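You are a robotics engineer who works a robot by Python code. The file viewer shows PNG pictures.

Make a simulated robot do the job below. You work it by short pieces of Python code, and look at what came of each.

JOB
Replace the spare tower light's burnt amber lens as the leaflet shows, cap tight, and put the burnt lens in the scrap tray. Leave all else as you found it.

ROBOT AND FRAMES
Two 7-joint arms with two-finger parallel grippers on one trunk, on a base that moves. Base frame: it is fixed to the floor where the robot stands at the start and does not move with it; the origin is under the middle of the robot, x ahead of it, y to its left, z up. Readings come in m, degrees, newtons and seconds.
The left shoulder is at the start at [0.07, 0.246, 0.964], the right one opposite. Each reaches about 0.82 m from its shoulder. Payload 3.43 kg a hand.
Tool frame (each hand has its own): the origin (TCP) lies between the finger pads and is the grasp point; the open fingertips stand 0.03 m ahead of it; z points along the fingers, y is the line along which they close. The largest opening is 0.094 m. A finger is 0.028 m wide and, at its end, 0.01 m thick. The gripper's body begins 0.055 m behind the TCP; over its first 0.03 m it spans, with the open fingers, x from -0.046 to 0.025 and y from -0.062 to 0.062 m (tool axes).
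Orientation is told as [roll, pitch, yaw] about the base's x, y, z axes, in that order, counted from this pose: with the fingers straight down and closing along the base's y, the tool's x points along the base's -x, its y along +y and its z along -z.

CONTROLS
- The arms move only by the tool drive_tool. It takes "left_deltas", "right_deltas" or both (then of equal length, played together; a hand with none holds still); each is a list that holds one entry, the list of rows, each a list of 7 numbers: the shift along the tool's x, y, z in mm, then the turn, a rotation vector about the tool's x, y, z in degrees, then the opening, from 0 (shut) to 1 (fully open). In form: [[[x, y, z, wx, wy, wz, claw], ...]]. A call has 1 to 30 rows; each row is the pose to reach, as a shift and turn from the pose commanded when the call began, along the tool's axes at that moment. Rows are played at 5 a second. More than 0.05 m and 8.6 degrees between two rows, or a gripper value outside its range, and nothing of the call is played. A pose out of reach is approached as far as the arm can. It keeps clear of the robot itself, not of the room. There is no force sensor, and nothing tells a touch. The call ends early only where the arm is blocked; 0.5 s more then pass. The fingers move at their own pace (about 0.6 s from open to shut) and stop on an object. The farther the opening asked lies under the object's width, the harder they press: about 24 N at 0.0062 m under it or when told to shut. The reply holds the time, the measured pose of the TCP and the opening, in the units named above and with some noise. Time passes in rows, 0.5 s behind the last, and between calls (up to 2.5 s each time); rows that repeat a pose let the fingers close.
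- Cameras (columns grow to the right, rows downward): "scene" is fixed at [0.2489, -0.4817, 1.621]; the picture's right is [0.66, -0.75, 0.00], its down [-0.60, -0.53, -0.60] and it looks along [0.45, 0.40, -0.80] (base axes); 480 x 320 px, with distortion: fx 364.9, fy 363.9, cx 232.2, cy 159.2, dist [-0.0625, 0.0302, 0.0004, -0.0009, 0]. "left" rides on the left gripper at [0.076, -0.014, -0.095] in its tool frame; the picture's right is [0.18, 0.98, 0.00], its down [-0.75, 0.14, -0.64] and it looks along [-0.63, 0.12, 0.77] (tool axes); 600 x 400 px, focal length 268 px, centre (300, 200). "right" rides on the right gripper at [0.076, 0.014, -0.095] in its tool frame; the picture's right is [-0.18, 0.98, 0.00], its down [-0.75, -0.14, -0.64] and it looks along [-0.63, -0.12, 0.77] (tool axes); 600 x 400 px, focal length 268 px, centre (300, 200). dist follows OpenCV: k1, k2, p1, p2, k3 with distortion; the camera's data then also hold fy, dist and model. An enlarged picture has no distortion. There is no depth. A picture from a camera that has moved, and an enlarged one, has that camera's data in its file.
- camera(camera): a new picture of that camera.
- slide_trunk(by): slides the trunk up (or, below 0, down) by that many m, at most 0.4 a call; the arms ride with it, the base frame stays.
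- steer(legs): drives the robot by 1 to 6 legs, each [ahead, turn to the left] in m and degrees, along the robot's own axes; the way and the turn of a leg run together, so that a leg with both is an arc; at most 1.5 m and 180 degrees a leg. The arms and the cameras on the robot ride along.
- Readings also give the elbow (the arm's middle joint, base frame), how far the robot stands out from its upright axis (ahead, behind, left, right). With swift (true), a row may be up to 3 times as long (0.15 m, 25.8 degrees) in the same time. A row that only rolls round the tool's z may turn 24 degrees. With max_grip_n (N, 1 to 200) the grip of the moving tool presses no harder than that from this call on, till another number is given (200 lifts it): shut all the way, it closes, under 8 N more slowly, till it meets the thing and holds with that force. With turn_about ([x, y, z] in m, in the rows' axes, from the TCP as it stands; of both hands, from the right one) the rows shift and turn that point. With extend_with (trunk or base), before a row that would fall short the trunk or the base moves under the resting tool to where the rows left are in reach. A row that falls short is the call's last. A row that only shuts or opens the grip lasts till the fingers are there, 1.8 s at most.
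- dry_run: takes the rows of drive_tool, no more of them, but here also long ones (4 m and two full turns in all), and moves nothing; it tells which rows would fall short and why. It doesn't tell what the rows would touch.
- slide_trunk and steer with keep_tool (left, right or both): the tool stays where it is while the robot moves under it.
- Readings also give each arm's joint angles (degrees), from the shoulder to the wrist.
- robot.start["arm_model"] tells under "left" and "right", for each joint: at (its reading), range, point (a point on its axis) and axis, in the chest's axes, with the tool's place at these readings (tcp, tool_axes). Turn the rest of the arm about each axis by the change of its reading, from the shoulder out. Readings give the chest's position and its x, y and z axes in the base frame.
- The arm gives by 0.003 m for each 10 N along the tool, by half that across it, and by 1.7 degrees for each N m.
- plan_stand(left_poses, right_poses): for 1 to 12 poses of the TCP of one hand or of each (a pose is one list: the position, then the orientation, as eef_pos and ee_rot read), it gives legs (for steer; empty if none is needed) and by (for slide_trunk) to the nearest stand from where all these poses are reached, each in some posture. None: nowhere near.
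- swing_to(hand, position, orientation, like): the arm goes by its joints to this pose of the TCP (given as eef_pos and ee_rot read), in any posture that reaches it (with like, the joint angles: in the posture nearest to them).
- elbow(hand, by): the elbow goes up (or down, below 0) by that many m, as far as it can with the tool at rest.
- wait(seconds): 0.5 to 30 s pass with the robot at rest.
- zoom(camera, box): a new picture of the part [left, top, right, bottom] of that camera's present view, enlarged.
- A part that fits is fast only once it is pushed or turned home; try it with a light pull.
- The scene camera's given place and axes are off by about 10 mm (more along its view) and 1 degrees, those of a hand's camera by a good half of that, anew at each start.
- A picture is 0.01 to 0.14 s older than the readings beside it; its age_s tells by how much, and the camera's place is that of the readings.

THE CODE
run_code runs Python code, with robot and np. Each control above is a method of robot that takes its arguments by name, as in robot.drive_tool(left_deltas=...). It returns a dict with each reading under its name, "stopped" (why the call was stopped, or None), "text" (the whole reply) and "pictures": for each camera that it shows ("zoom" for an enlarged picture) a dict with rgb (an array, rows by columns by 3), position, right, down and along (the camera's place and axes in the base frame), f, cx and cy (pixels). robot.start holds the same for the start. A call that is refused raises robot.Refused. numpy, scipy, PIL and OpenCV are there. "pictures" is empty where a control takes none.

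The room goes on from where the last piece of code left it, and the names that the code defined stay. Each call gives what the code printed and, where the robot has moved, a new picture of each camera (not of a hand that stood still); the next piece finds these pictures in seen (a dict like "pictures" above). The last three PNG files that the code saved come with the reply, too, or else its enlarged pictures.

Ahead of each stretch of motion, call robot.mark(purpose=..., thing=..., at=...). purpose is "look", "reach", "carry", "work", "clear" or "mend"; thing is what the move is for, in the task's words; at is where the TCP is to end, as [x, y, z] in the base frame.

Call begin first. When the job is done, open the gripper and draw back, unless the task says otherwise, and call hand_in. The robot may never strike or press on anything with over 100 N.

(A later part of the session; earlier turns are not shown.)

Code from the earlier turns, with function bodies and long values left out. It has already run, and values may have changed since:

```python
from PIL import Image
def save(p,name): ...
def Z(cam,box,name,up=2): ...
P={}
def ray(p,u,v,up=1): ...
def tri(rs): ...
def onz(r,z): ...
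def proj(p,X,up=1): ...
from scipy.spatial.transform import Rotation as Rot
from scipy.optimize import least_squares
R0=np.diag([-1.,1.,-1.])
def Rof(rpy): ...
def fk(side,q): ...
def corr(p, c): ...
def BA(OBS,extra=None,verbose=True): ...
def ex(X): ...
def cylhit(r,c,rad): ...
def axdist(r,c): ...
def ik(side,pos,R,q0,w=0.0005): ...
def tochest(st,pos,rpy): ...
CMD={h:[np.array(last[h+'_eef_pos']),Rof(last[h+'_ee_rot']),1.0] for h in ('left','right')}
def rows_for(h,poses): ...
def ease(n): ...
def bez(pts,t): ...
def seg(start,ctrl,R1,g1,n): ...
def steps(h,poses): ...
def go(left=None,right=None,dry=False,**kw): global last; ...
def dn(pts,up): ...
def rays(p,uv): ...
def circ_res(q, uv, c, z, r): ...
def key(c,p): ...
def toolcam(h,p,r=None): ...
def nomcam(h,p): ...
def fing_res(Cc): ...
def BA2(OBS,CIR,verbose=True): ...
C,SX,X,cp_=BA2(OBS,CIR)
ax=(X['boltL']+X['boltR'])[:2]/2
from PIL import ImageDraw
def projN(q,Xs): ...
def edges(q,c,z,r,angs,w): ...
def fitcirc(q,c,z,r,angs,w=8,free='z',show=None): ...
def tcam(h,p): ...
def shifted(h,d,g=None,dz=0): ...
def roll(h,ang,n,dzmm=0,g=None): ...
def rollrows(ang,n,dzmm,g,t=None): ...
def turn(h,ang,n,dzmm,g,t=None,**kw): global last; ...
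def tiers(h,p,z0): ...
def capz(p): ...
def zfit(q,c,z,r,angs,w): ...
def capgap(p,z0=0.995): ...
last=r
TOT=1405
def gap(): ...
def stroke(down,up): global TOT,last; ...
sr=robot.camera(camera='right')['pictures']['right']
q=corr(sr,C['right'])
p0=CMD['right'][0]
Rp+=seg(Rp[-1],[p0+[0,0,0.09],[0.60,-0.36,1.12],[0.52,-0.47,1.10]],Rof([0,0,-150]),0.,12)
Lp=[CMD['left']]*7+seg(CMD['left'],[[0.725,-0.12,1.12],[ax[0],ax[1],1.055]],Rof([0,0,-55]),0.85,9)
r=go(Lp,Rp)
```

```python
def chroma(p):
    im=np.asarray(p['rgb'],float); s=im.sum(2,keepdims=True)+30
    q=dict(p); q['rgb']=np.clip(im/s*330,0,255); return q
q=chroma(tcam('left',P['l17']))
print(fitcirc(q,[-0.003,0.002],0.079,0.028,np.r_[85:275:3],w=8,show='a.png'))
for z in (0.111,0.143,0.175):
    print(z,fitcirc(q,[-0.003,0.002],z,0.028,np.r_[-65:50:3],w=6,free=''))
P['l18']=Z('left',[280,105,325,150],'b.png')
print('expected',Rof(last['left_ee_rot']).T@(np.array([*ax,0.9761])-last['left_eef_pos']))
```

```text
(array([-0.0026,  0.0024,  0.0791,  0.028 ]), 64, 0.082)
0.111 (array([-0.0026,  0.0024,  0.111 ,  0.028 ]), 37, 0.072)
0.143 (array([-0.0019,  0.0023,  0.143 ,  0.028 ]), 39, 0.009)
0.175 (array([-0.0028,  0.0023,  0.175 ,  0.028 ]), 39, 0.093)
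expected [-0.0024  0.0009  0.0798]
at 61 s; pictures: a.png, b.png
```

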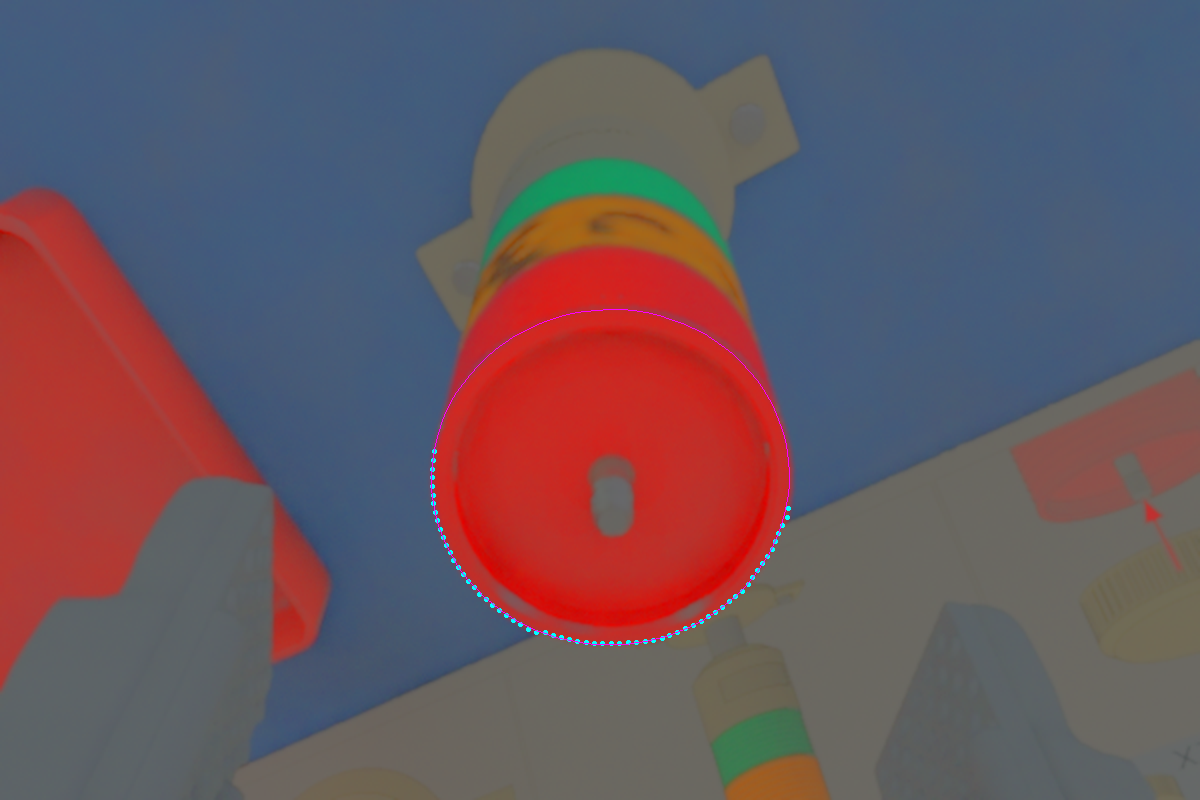

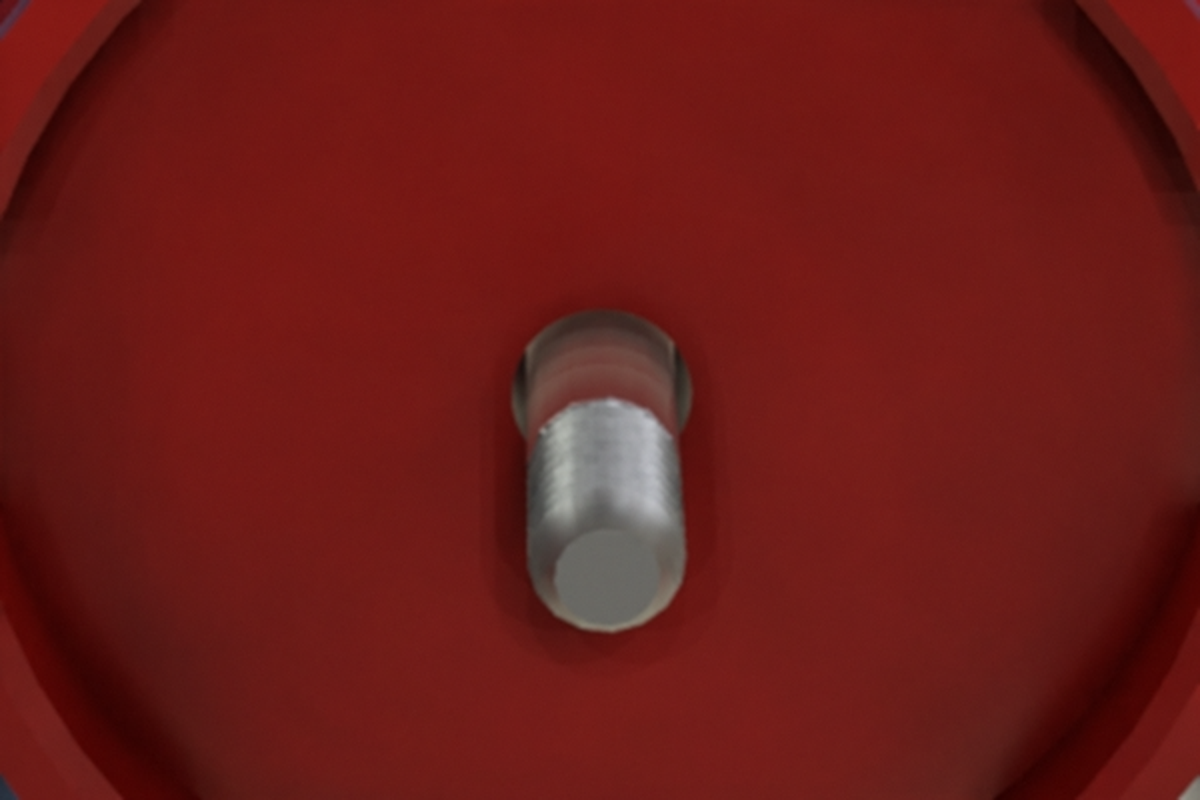

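```python
q=tcam('left',P['l18']); o,d=ray(q,607,578,2); c=np.array([-0.0024,0.0024]); t=((c-o[:2])@d[:2])/(d[:2]@d[:2]); print('rod tip in tool',o+t*d)
o,d=ray(q,602,398,2); t=((c-o[:2])@d[:2])/(d[:2]@d[:2]); print('floor hole in tool',o+t*d)
robot.mark(purpose='reach',thing='red lens',at=[0.7336,-0.1768,0.981])
tg=shifted('left',[-1.9,1.9,74.0],0.76)
mid=shifted('left',[-1.9,1.9,35.0])
Lp=seg(CMD['left'],[mid[0],tg[0]],CMD['left'][1],0.76,5)
r=go(Lp)
def lens_in_tool(z0=0.005,show='a.png',c0=(0,0),box=[190,90,410,260],angs=np.r_[125:240:3]):
    p=robot.zoom(camera='left',box=box)['pictures']['zoom']; q=chroma(tcam('left',p))
    x=fitcirc(q,c0,z0,0.028,angs,w=14,show=show); return p,q,x
P['l19'],q,x=lens_in_tool(); print(x)
print(fitcirc(q,x[0][:2],x[0][2]+0.032,0.028,np.r_[-65:50:3],w=10,free=''))
save(P['l19'],'b.png')
```

```text
rod tip in tool [-0.0023  0.0027  0.0687]
floor hole in tool [-0.0023  0.0027  0.0844]
left cmd [ 0.7363 -0.1773  0.981 ] got [0.732, -0.1775, 0.9799] [-0.1, 0.1, -55.2] w 0.0714 q [127.8, 26.2, 59.7, 95.9, -29.4, -92.2, 53.5]
t 62.3 stopped None chest [0.2469, -0.0527, 1.0743]
(array([0.0012, 0.0014, 0.0018, 0.028 ]), 39, 0.054)
(array([-0.    ,  0.0012,  0.0338,  0.028 ]), 36, 0.026)
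at 62 s; pictures: scene, left, a.png, b.png
```

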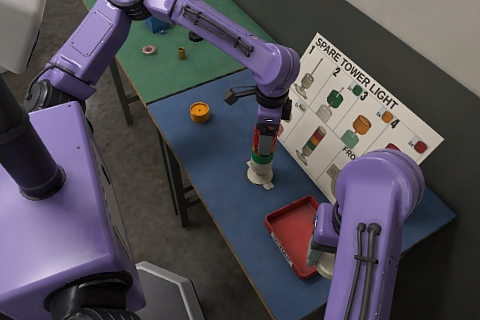

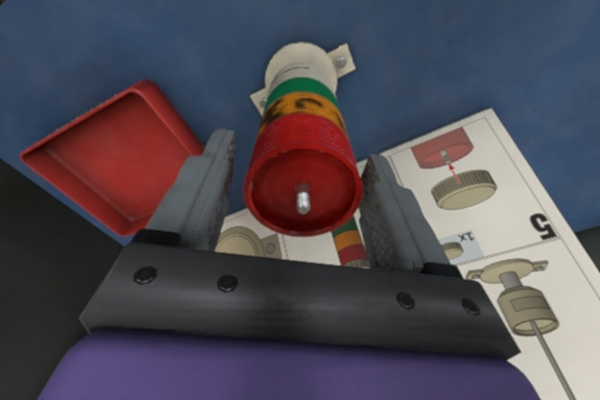

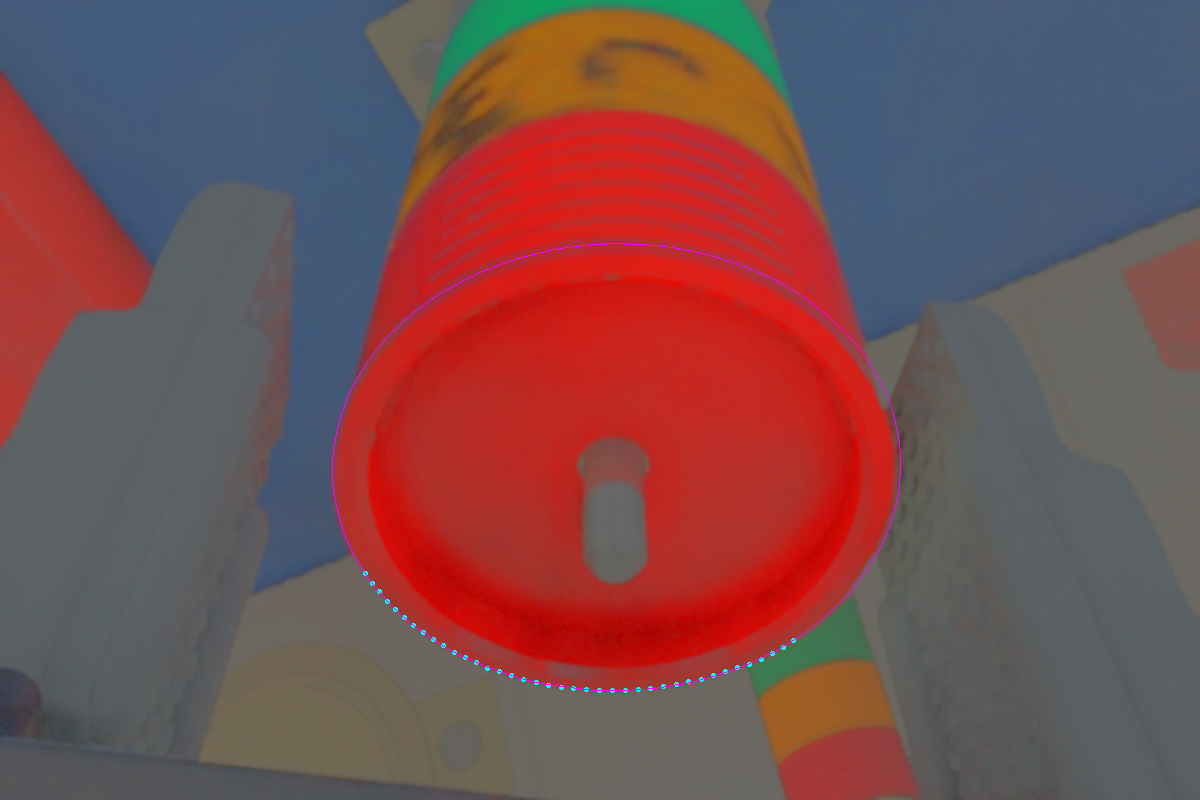

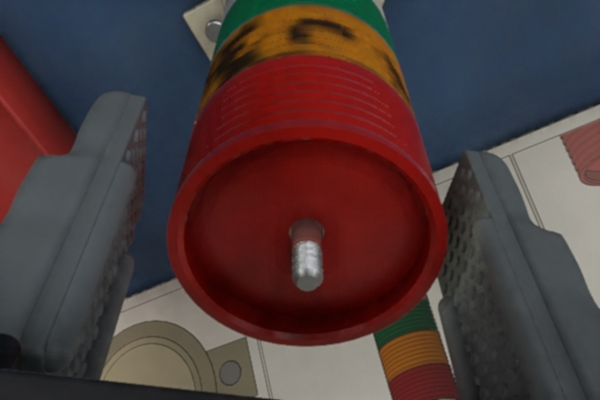

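```python
def lensfit(q,x0,far=np.r_[105:255:3],near=np.r_[-55:45:3],w=10,show=None,H=0.0315):
    x=np.array(x0,float)
    for ww in (w,w/2,2.5):
        u1=edges(q,x[:2],x[2]+0.0004,0.028,far,ww); u2=edges(q,x[:2],x[2]+H,0.028,near,ww)
        f=lambda y:np.r_[circ_res(q,u1,y[:2],y[2]+0.0004,0.028)[0],circ_res(q,u2,y[:2],y[2]+H,0.028)[0]]/1e-4
        s=least_squares(f,x,loss='cauchy',x_scale=1e-3); x=s.x
    if show:
        im=Image.fromarray(np.asarray(q['rgb']).astype(np.uint8)); im=im.resize((im.width*2,im.height*2),Image.LANCZOS); d=ImageDraw.Draw(im)
        for u,v in np.r_[u1,u2]*2+.5: d.ellipse([u-2,v-2,u+2,v+2],fill='cyan')
        a=np.linspace(0,2*np.pi,100)
        for zz,rr in ((x[2]+.0004,.028),(x[2]+H,.028),(x[2]+0.0053,0.0036)):
            d.line([tuple(p) for p in projN(q,np.c_[x[0]+rr*np.cos(a),x[1]+rr*np.sin(a),np.full(100,zz)])*2+.5],fill='white')
        im.save(show)
    return (x*1000).round(2),len(u1),len(u2),round(float(np.median(np.abs(s.fun)))*.1,3)
print(lensfit(chroma(tcam('left',P['l17'])),[-0.0026,0.0024,0.079]))
print(lensfit(chroma(tcam('left',P['l19'])),[0,0.0012,0.003],show='a.png'))
```

```text
(array([-2.28,  2.3 , 78.25]), 50, 33, 0.086)
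(array([-0.08,  1.38,  2.57]), 50, 33, 0.055)
at 62 s; pictures: a.png
```

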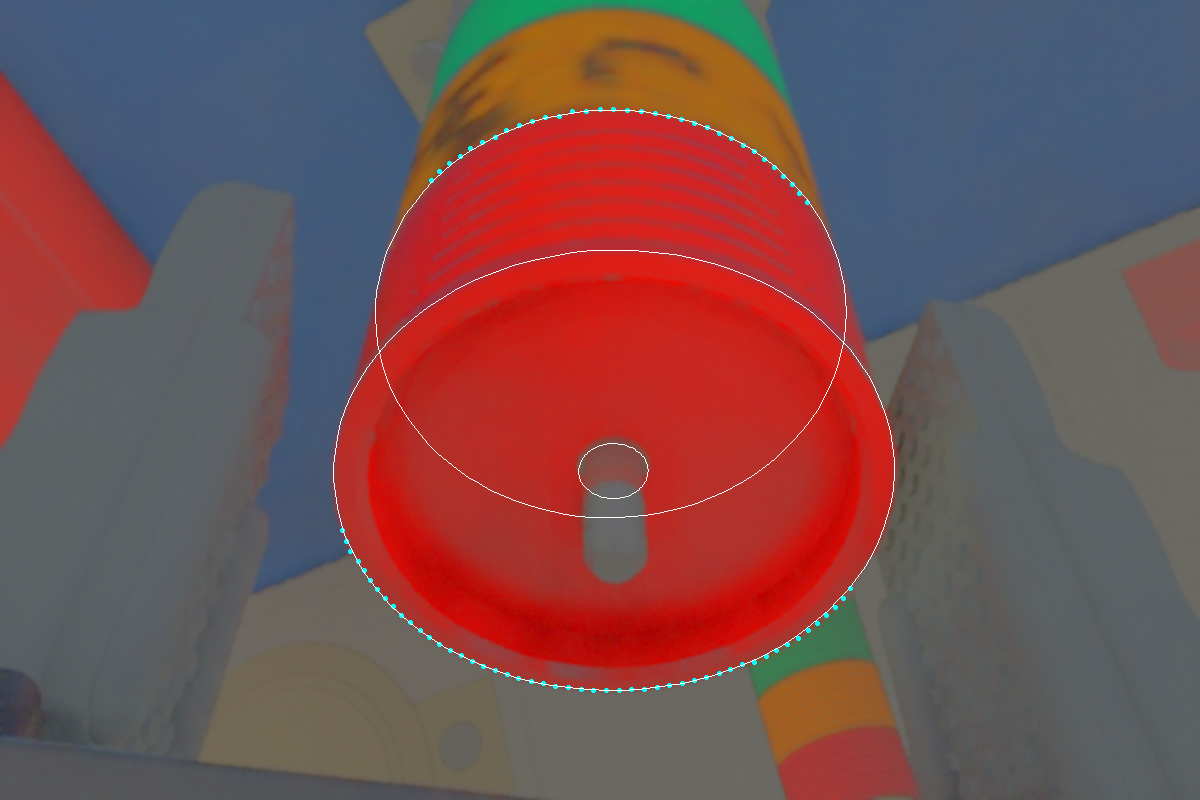

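```python
def look(z0=0.004,c0=(0,0),show=None,**k):
    p=robot.zoom(camera='left',box=[190,90,410,260])['pictures']['zoom']; return p,lensfit(chroma(tcam('left',p)),[*c0,z0],show=show,**k)
p,x=look(0.003,(0,0.0012)); print('before',x)
a=shifted('left',[x[0][0],x[0][1],x[0][2]-4.0],0.66); b=[a[0],a[1],0.0]
r=go([a,b])
P['l20'],x=look(0.004,(0,0),show='a.png',far=np.r_[120:240:3]); print('held',x)
```

```text
before (array([-0.09,  1.37,  2.58]), 50, 33, 0.05)
left cmd [ 0.7374 -0.1766  0.9824] got [0.7343, -0.177, 0.9819] [-0.1, 0.1, -55.2] w 0.0551 q [128.0, 26.2, 59.6, 95.5, -28.9, -92.6, 53.3]
t 63.3 stopped None chest [0.2468, -0.0525, 1.0743]
held (array([-0.14,  0.13,  2.65]), 40, 33, 0.052)
at 63 s; pictures: scene, left, a.png
```

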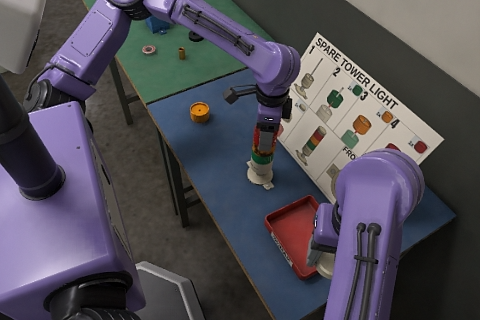

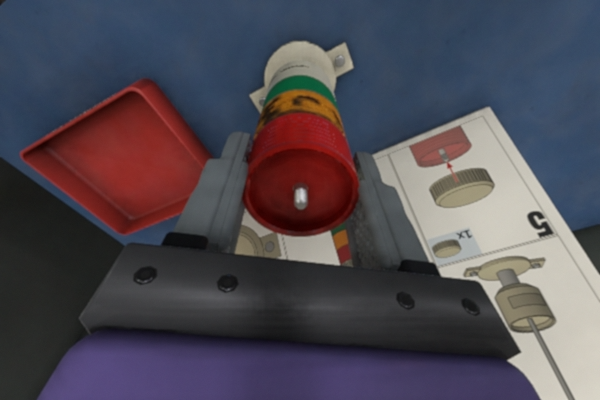

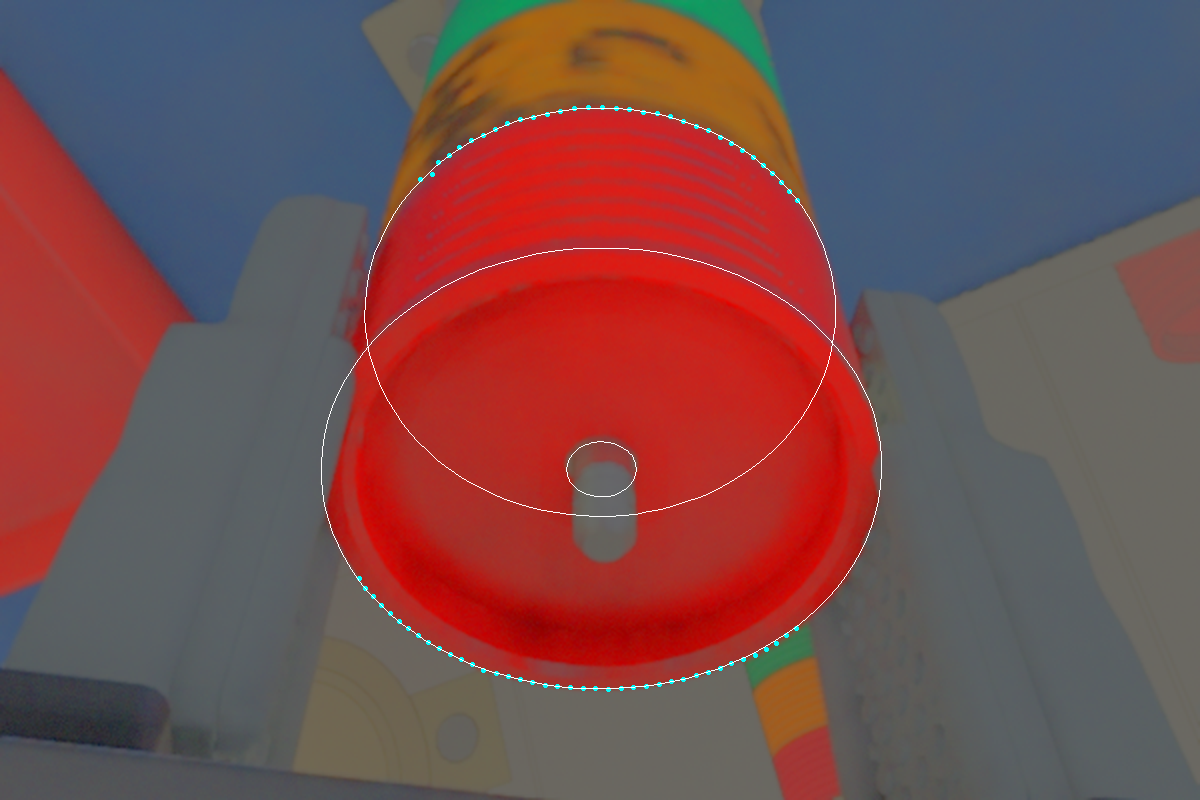

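```python
TOWER_L=[CMD['left'][0].copy(),CMD['left'][1].copy()]
p0,Rl,_=CMD['left']
park=np.array([0.718,-0.035])
robot.mark(purpose='carry',thing='red lens (set aside on the table)',at=[0.715,-0.035,0.835])
Lp=[[p0+[0,0,d],Rl,0.] for d in (0.008,0.022,0.04,0.058)]
Lp+=seg(Lp[-1],[p0+[0,0.01,0.09],[*park,1.09],[*park,0.96],[*park,0.852]],Rof([0,0,-50]),0.,12)
Lp+=[[np.array([*park,z]),Rof([0,0,-50]),0.] for z in (0.842,0.8372,0.835)]
print(np.array([p[0] for p in Lp]))
r=go(Lp,dry=True)
if 'every row' in r['text']:
    r=go(Lp)
    P['l21']=Z('left',[190,90,410,260],'a.png')
    Z('scene',[185,110,265,175],'b.png',3)
```

```text
[[ 0.7374 -0.1766  0.9904]
 [ 0.7374 -0.1766  1.0044]
 [ 0.7374 -0.1766  1.0224]
 [ 0.7374 -0.1766  1.0404]
 [ 0.7371 -0.1727  1.0467]
 [ 0.736  -0.1629  1.0537]
 [ 0.7338 -0.1462  1.0589]
 [ 0.7308 -0.1241  1.0592]
 [ 0.7274 -0.0997  1.0519]
 [ 0.7241 -0.0767  1.0351]
 [ 0.7214 -0.0583  1.0092]
 [ 0.7196 -0.0457  0.9763]
 [ 0.7186 -0.0388  0.94  ]
 [ 0.7181 -0.0358  0.9048]
 [ 0.718  -0.0351  0.8745]
 [ 0.718  -0.035   0.852 ]
 [ 0.718  -0.035   0.842 ]
 [ 0.718  -0.035   0.8372]
 [ 0.718  -0.035   0.835 ]]
{'left': (np.float64(0.03692855767472871), np.float64(0.5179398148148195))}
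every row is in reach
left cmd [ 0.718 -0.035  0.835] got [0.7147, -0.0334, 0.837] [-0.3, 0.0, -50.3] w 0.0551 q [122.4, 53.1, 46.1, 122.6, -60.0, -77.7, 56.3]
t 67.5 stopped None chest [0.2462, -0.0537, 1.0756]
at 67 s; pictures: scene, left, a.png, b.png
```

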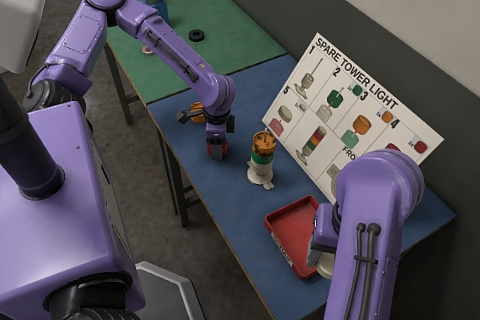

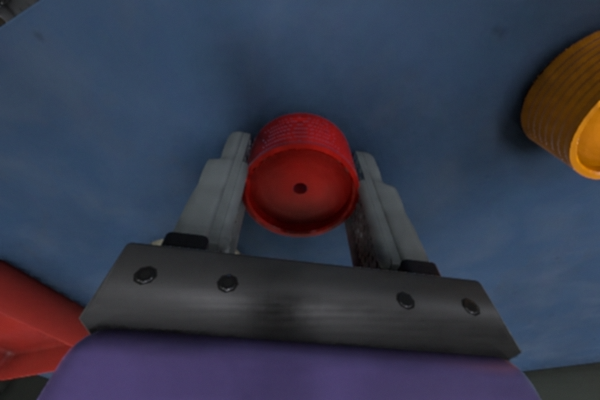

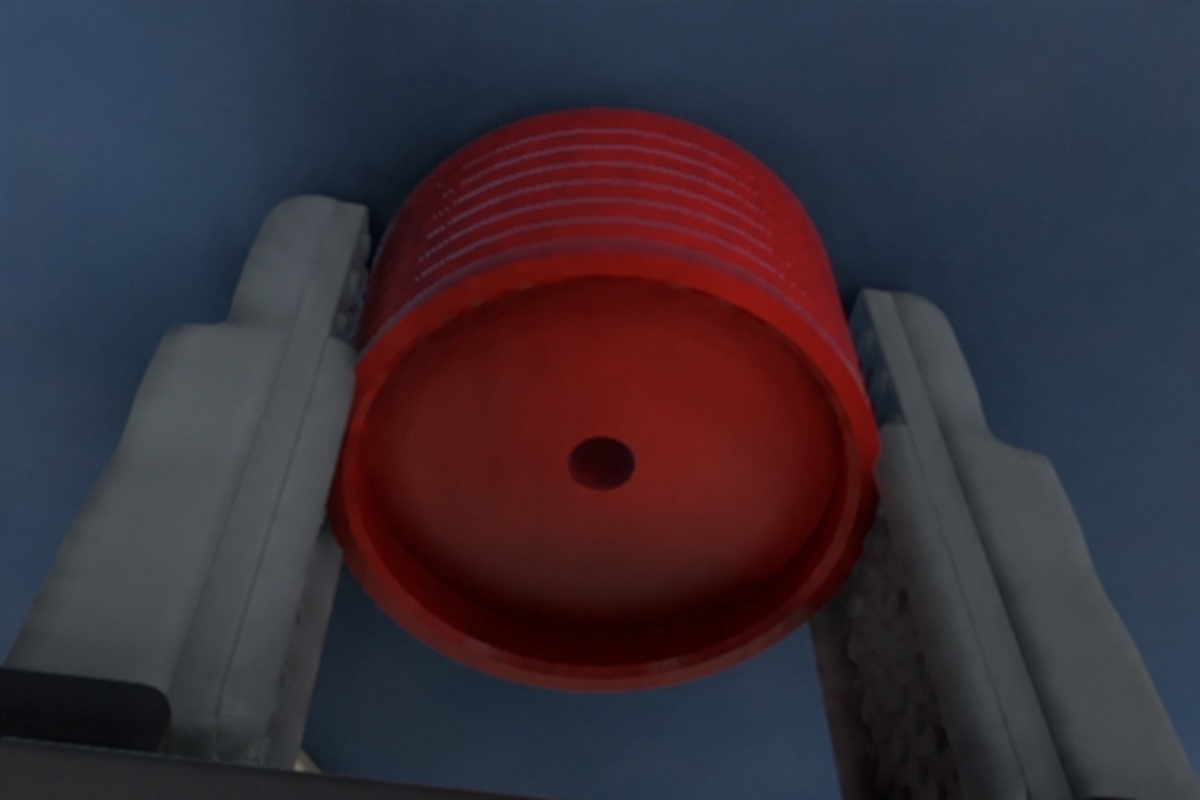

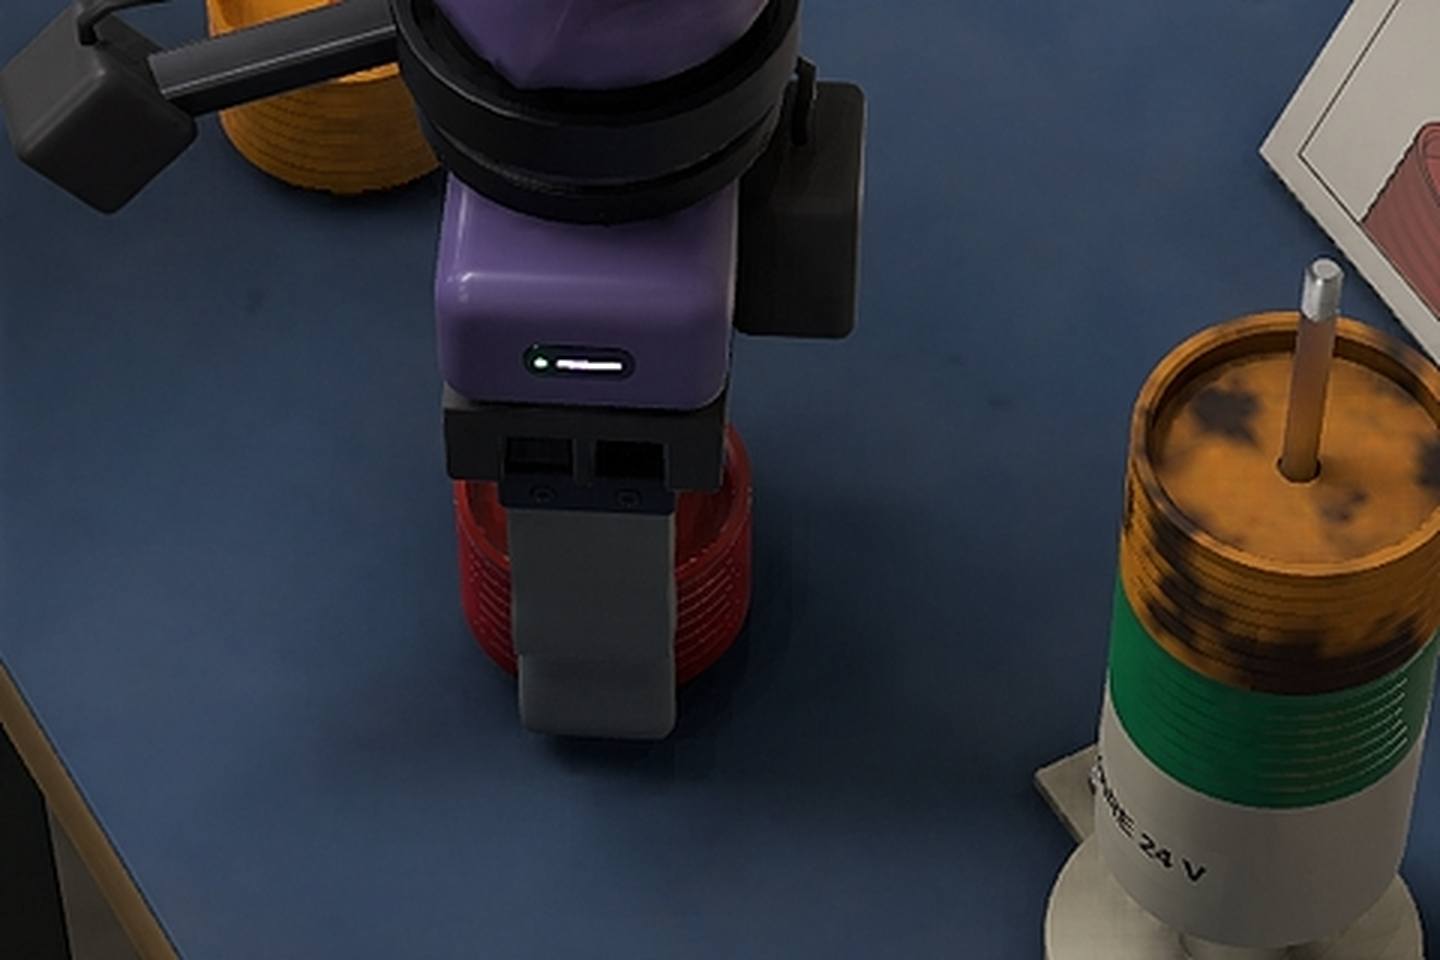

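```python
PARK=[CMD['left'][0].copy(),CMD['left'][1].copy()]
robot.mark(purpose='reach',thing='burnt amber lens',at=[0.7336,-0.1768,0.949])
pp,Rk,_=CMD['left']; T=TOWER_L[0][:2]
Lp=[[pp,Rk,0.8],[pp+[0,0,0.015],Rk,0.8]]
Lp+=seg(Lp[-1],[pp+[0,0,0.15],pp+[0,0,0.26],[*T,1.09],[*T,1.015]],TOWER_L[1],0.8,11)
Lp+=[[np.array([*T,z]),TOWER_L[1],0.8] for z in (0.99,0.968,0.955,0.9505)]
print(np.array([p[0] for p in Lp]))
r=go(Lp,dry=True)
if 'every row' in r['text']:
    r=go(Lp)
    P['l22'],x=look(0.004,(0,0),show='a.png'); print(x); save(P['l22'],'b.png')
```

```text
[[ 0.718  -0.035   0.835 ]
 [ 0.718  -0.035   0.85  ]
 [ 0.718  -0.0351  0.8803]
 [ 0.7182 -0.0362  0.9191]
 [ 0.7188 -0.0405  0.9613]
 [ 0.7201 -0.0506  1.0012]
 [ 0.7225 -0.0679  1.0338]
 [ 0.7258 -0.0919  1.055 ]
 [ 0.7296 -0.1192  1.0634]
 [ 0.7331 -0.1448  1.0598]
 [ 0.7357 -0.1638  1.0474]
 [ 0.7371 -0.174   1.0307]
 [ 0.7374 -0.1766  1.015 ]
 [ 0.7374 -0.1766  0.99  ]
 [ 0.7374 -0.1766  0.968 ]
 [ 0.7374 -0.1766  0.955 ]
 [ 0.7374 -0.1766  0.9505]]
{'left': (np.float64(0.04241723537540052), np.float64(0.5672426746806943))}
every row is in reach
left cmd [ 0.7374 -0.1766  0.9505] got [0.7353, -0.1792, 0.9514] [-0.2, -0.1, -55.1] w 0.0753 q [126.0, 25.8, 57.7, 96.8, -32.8, -87.7, 52.2]
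t 71.6 stopped None chest [0.2465, -0.053, 1.074]
(array([0.95, 1.56, 3.74]), 11, 16, 0.141)
at 72 s; pictures: scene, left, a.png, b.png
```

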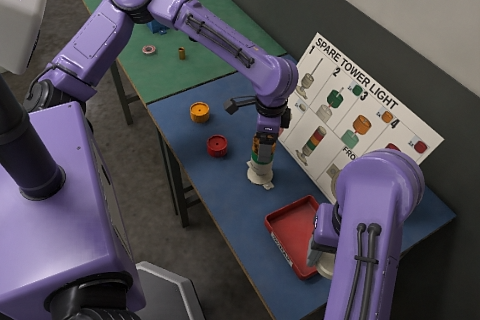

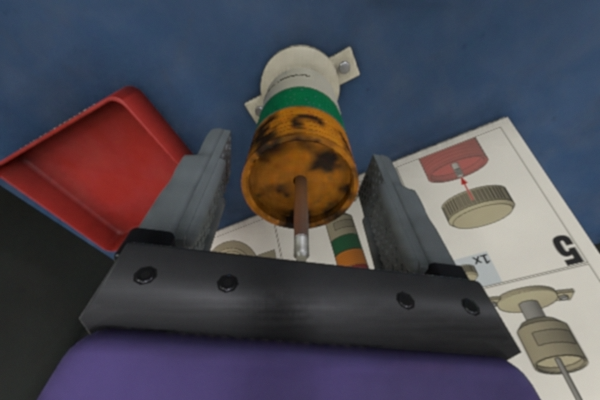

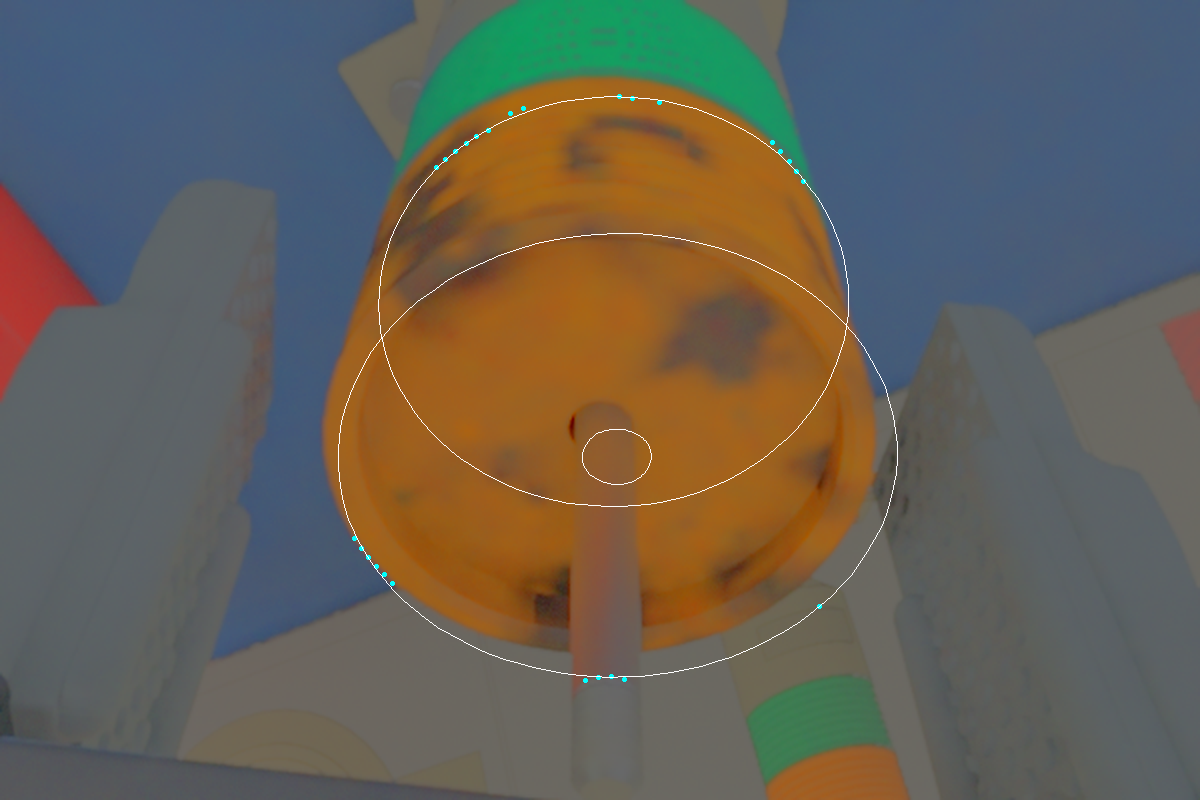

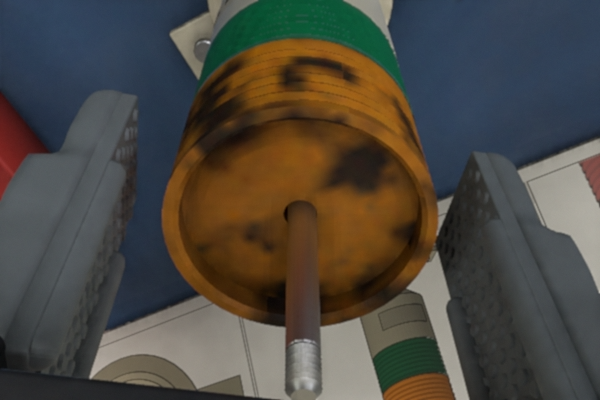

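```python
FAR2=np.r_[105:160:3,190:250:3]
q=chroma(tcam('left',P['l22']))
x=lensfit(q,[0.002,0,0.006],far=FAR2,w=14,show='a.png'); print(x)
print(fitcirc(q,x[0][:2]/1000,x[0][2]/1000+0.0635,0.028,np.r_[-65:-35:3,25:50:3],w=6,free=''))
```

```text
(array([ 1.96, -0.38,  6.17]), 39, 34, 0.053)
(array([ 0.0014, -0.    ,  0.0697,  0.028 ]), 19, 0.059)
at 72 s; pictures: a.png
```

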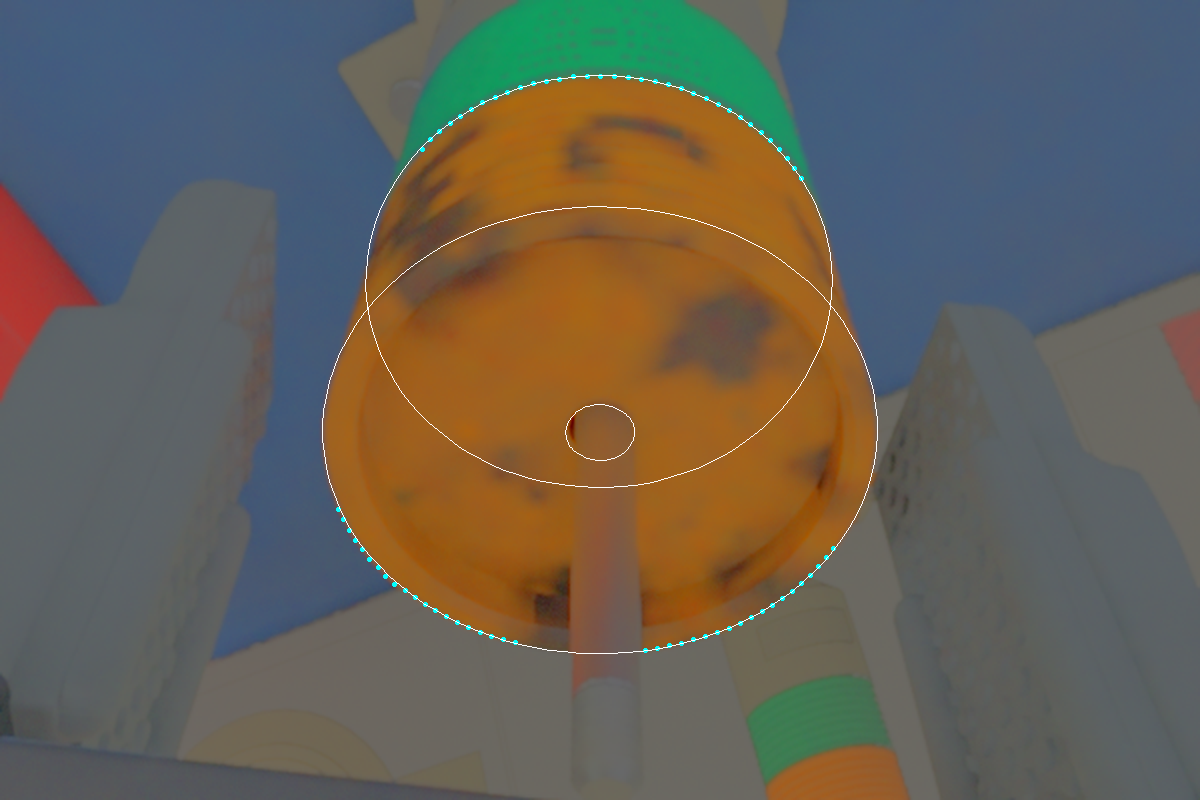

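```python
a=shifted('left',[1.7,-0.3,0],0.72); b=[a[0],a[1],0.0]
r=go([a,b])
P['l23'],x=look(0.006,(0,0),show='a.png',far=np.r_[120:160:3,195:240:3]); print('held',x)
TOWER_L=[CMD['left'][0].copy(),CMD['left'][1].copy()]
rs=[]
for (u,v),(u2,v2) in zip([(205,190),(478,58),(730,388),(432,553)],[(849,175),(864,466),(536,546),(463,278)]):
    Xt,e=tri([ray(corr(P['s3'],C['scene']),u,v,2),ray(corr(P['r4'],C['right']),u2,v2,2)]); rs.append(Xt); print(Xt,e)
trayc=np.mean(rs,0); print('tray centre',trayc)
p0,Rl,_=CMD['left']; drop=np.array([0.676,-0.358]); Rd=Rof([0,0,-62])
Lp=[[p0+[0,0,d],Rl,0.] for d in (0.008,0.024,0.046,0.07,0.094)]
Lp+=seg(Lp[-1],[p0+[-0.005,-0.03,0.125],[0.70,-0.29,1.03],[*drop,0.94],[*drop,0.86]],Rd,0.,11)
Lp+=[[np.array([*drop,z]),Rd,0.] for z in (0.849,0.843,0.8405)]
print(np.array([p[0] for p in Lp]))
r=go(Lp,dry=True)
```

```text
left cmd [ 0.7362 -0.1754  0.9505] got [0.7349, -0.1762, 0.9533] [-0.1, 0.0, -55.0] w 0.0553 q [125.3, 26.5, 58.6, 97.3, -33.5, -88.5, 53.1]
t 72.5 stopped None chest [0.246, -0.0517, 1.0741]
held (array([0.67, 0.04, 6.27]), 29, 34, 0.009)
[ 0.631  -0.2773  0.8229] [0.0013, 0.0013]
[ 0.7488 -0.3256  0.8383] [0.0006, 0.0006]
[ 0.6956 -0.4801  0.8343] [0.0002, 0.0002]
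[ 0.5688 -0.4339  0.8314] [0.0012, 0.0012]
tray centre [ 0.661  -0.3792  0.8317]
[[ 0.7362 -0.1754  0.9585]
 [ 0.7362 -0.1754  0.9745]
 [ 0.7362 -0.1754  0.9965]
 [ 0.7362 -0.1754  1.0205]
 [ 0.7362 -0.1754  1.0445]
 [ 0.7346 -0.1832  1.0501]
 [ 0.731  -0.1968  1.0532]
 [ 0.725  -0.2164  1.0505]
 [ 0.7169 -0.2412  1.04  ]
 [ 0.7074 -0.2689  1.0213]
 [ 0.6978 -0.2965  0.9955]
 [ 0.6892 -0.3208  0.9652]
 [ 0.6826 -0.3393  0.9334]
 [ 0.6784 -0.3511  0.9036]
 [ 0.6765 -0.3567  0.8784]
 [ 0.676  -0.358   0.86  ]
 [ 0.676  -0.358   0.849 ]
 [ 0.676  -0.358   0.843 ]
 [ 0.676  -0.358   0.8405]]
{'left': (np.float64(0.03979829727238898), np.float64(0.7941397445529693))}
every row is in reach
at 73 s; pictures: scene, left, a.png
```

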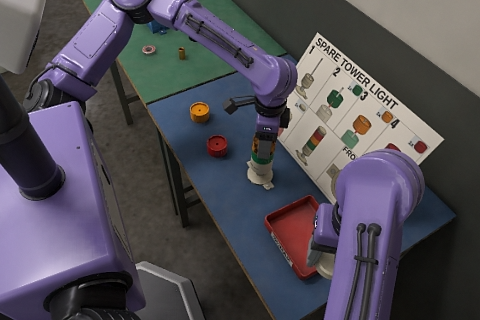

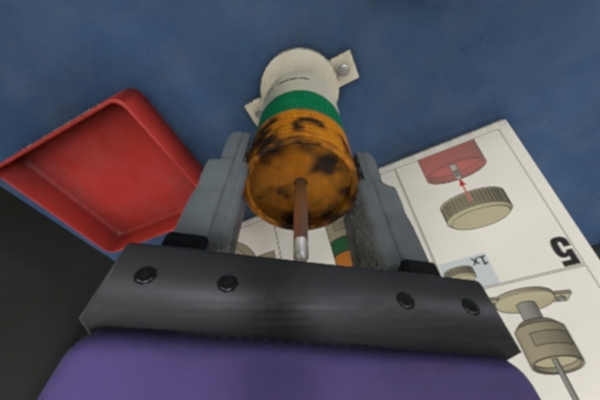

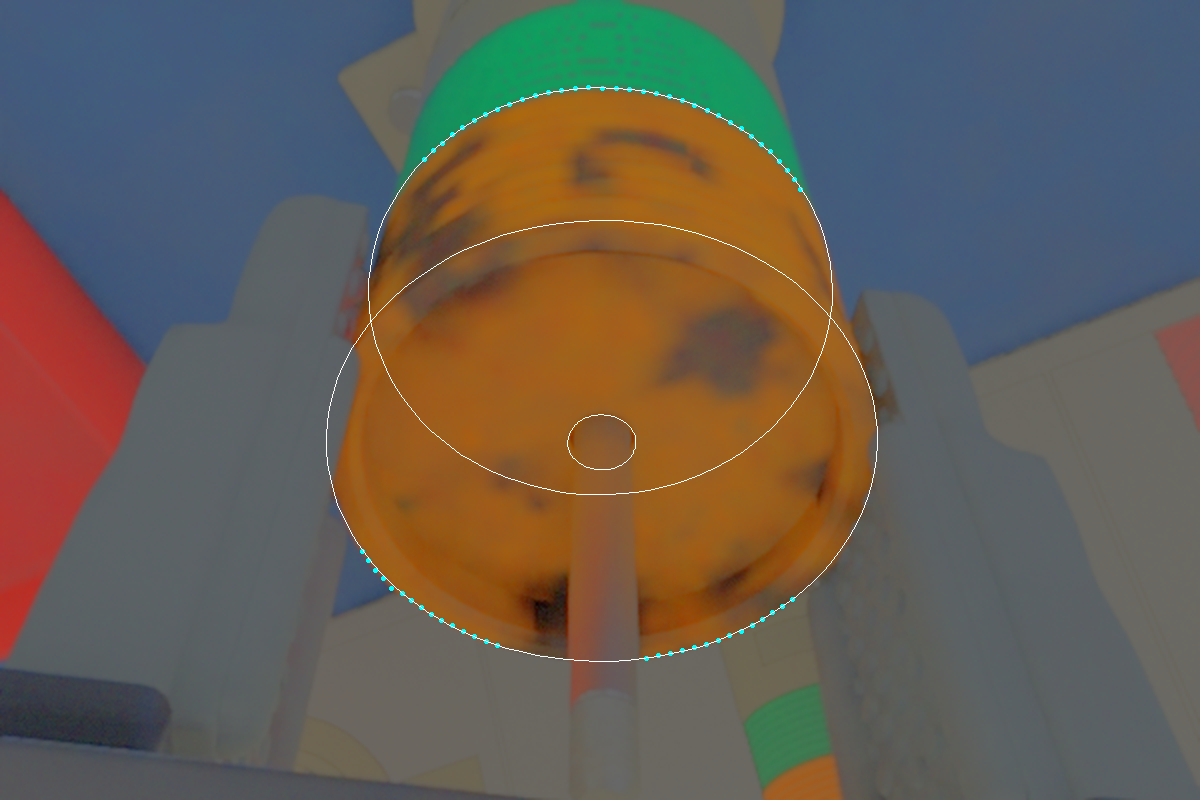

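```python
drop=np.array([0.674,-0.363])
Lp=[[p0+[0,0,d],Rl,0.] for d in (0.008,0.024,0.046,0.07,0.094)]
Lp+=seg(Lp[-1],[p0+[-0.005,-0.03,0.125],[0.70,-0.29,1.03],[*drop,0.94],[*drop,0.86]],Rd,0.,11)
Lp+=[[np.array([*drop,z]),Rd,0.] for z in (0.849,0.843,0.8405)]
robot.mark(purpose='carry',thing='burnt amber lens to the scrap tray',at=[0.673,-0.363,0.842])
r=go(Lp,dry=True)
if 'every row' in r['text']:
    r=go(Lp); print(r['text'])
    P['l24'],x=look(0.006,(0,0),far=np.r_[120:240:3]); print(x)
    Z('scene',[245,110,365,290],'b.png',2)
```

```text
{'left': (np.float64(0.04047725784948665), np.float64(0.7941397445529693))}
every row is in reach
left cmd [ 0.674  -0.363   0.8405] got [0.6692, -0.3627, 0.8458] [-0.1, 0.3, -62.3] w 0.0551 q [106.0, -11.6, 58.6, 60.3, -33.3, -83.1, 47.5]
t 76.6 stopped None chest [0.2456, -0.053, 1.0723]
time_s: 76.6
left_eef_pos: [0.6692, -0.3627, 0.8458]
left_ee_rot: [-0.1, 0.3, -62.3]
left_gripper_width: 0.0551
left_joint angles: [106.0, -11.6, 58.6, 60.3, -33.3, -83.1, 47.5]
left_elbow: [0.6229, -0.0434, 1.1338]
right_eef_pos: [0.522, -0.469, 1.101]
right_ee_rot: [-0.1, 0.4, -149.8]
right_gripper_width: 0.0552
right_joint angles: [119.9, 61.5, 92.3, 107.9, -7.6, -146.0, -124.7]
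right_elbow: [0.235, -0.5836, 1.1564]
left joints allow a turn about the tool's z of: [240.0, -110.0]
trunk travel left (down, up): [-0.653, 0.187]
robot x, y, heading: [0.2498, -0.0536, -24.4]
stands out: [0.571, 0.272, 0.31, 0.555]
chest position: [0.2456, -0.053, 1.0723]
chest axes: [[0.9102, -0.4141, 0.0009], [0.4141, 0.9102, 0.0003], [-0.001, 0.0001, 1.0]]
(array([ 0.2 , -0.01,  5.94]), 40, 34, 0.056)
at 77 s; pictures: scene, left, b.png
```

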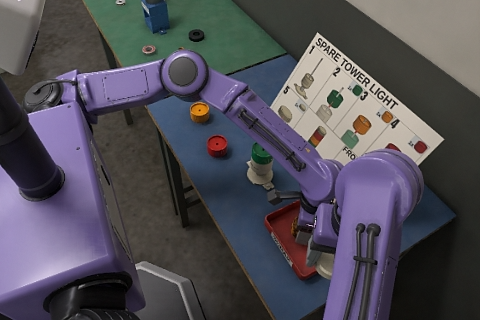

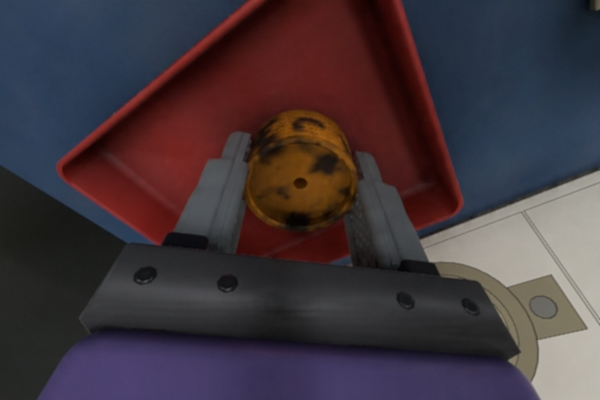

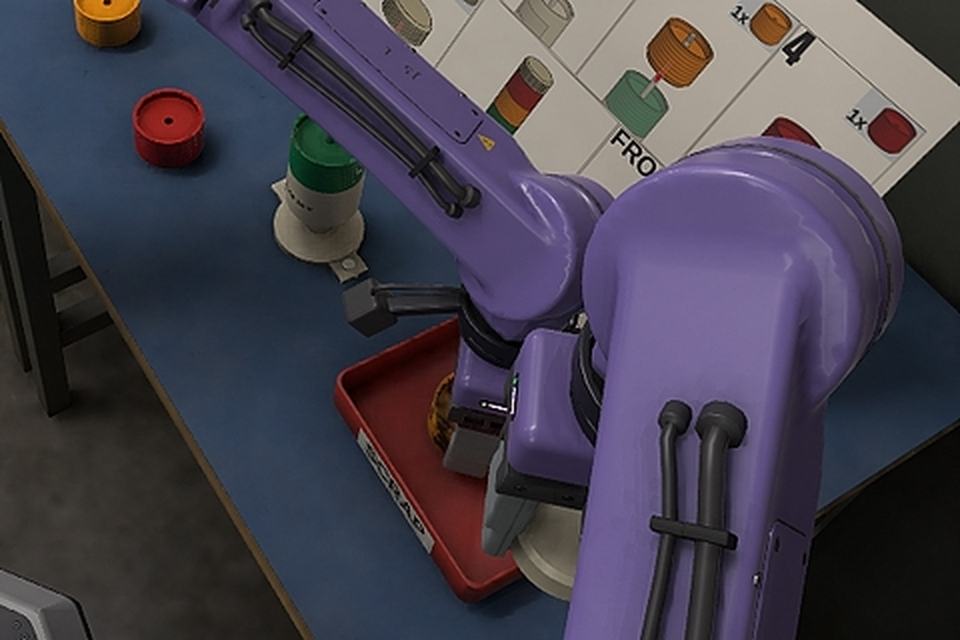

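```python
pp,Rk,_=CMD['left']; N=np.array([0.776,0.095]); Rn=Rof([0,0,-40])
robot.mark(purpose='reach',thing='new amber lens',at=[0.773,0.095,0.838])
Lp=[[pp+[0,0,0.002],Rk,0.78],[pp+[0,0,0.018],Rk,0.78]]
Lp+=seg(Lp[-1],[pp+[0,0.0,0.17],[0.68,-0.30,1.13],[0.70,-0.08,1.14],[*N,1.10],[*N,0.96],[*N,0.875]],Rn,0.9,21)
Lp+=[[np.array([*N,z]),Rn,0.9] for z in (0.856,0.843,0.837)]
print(np.array([p[0] for p in Lp]))
r=go(Lp,dry=True)
```

```text
[[ 0.674  -0.363   0.8425]
 [ 0.674  -0.363   0.8585]
 [ 0.6741 -0.3623  0.8828]
 [ 0.6744 -0.3592  0.9115]
 [ 0.6751 -0.3523  0.9428]
 [ 0.6764 -0.34    0.975 ]
 [ 0.6788 -0.321   1.0063]
 [ 0.6824 -0.2944  1.0347]
 [ 0.6875 -0.2604  1.0587]
 [ 0.6945 -0.2197  1.0767]
 [ 0.7031 -0.1742  1.0879]
 [ 0.7132 -0.1263  1.0917]
 [ 0.7242 -0.0788  1.0879]
 [ 0.7354 -0.0346  1.0771]
 [ 0.7462  0.0042  1.0599]
 [ 0.7557  0.0359  1.0377]
 [ 0.7634  0.0599  1.0119]
 [ 0.769   0.0764  0.9843]
 [ 0.7727  0.0866  0.9568]
 [ 0.7748  0.092   0.9309]
 [ 0.7757  0.0943  0.9081]
 [ 0.776   0.0949  0.8894]
 [ 0.776   0.095   0.875 ]
 [ 0.776   0.095   0.856 ]
 [ 0.776   0.095   0.843 ]
 [ 0.776   0.095   0.837 ]]
{'left': (np.float64(0.04909495827102121), np.float64(1.3089299211748169))}
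every row is in reach
at 77 s; pictures: scene
```

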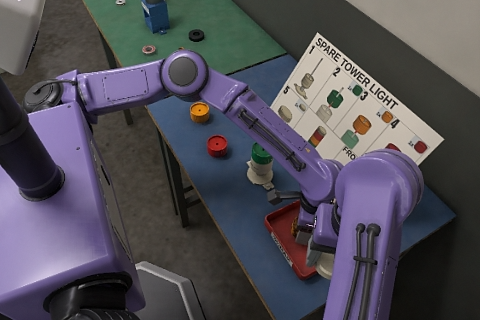

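```python
Lp=[[pp+[0,0,0.002],Rk,0.78],[pp+[0,0,0.018],Rk,0.78]]
Lp+=seg(Lp[-1],[pp+[0,0.0,0.11],[0.69,-0.25,1.10],[0.70,-0.10,1.12],[*N,1.06],[*N,0.95],[*N,0.875]],Rn,0.9,20)
Lp+=[[np.array([*N,z]),Rn,0.9] for z in (0.856,0.843,0.837)]
print(np.array([p[0] for p in Lp])[2:14])
r=go(Lp,dry=True)
if 'every row' in r['text'] and steps('left',Lp)[0]<0.05:
    r=go(Lp)
    P['l25'],x=look(0.004,(0,0),show='a.png',w=20); print(x); save(P['l25'],'b.png')
```

```text
[[ 0.6742 -0.3616  0.8749]
 [ 0.6749 -0.3564  0.8964]
 [ 0.6763 -0.3458  0.9223]
 [ 0.6786 -0.3287  0.951 ]
 [ 0.682  -0.3043  0.9804]
 [ 0.6868 -0.2727  1.0082]
 [ 0.693  -0.2345  1.0319]
 [ 0.7009 -0.1911  1.0495]
 [ 0.7103 -0.1444  1.0596]
 [ 0.7209 -0.0969  1.0615]
 [ 0.7321 -0.0512  1.0554]
 [ 0.7432 -0.0098  1.0421]]
{'left': (np.float64(0.04872063922486802), np.float64(1.372250000000003))}
every row is in reach
left cmd [0.776 0.095 0.837] got [0.776, 0.0966, 0.8353] [-0.3, 0.4, -40.2] w 0.0847 q [133.0, 77.5, 35.4, 118.7, -61.3, -90.0, 47.5]
t 82.1 stopped None chest [0.2461, -0.0531, 1.0742]
(array([ 1.41, -2.06, -0.62]), 50, 34, 0.048)
at 82 s; pictures: scene, left, a.png, b.png
```

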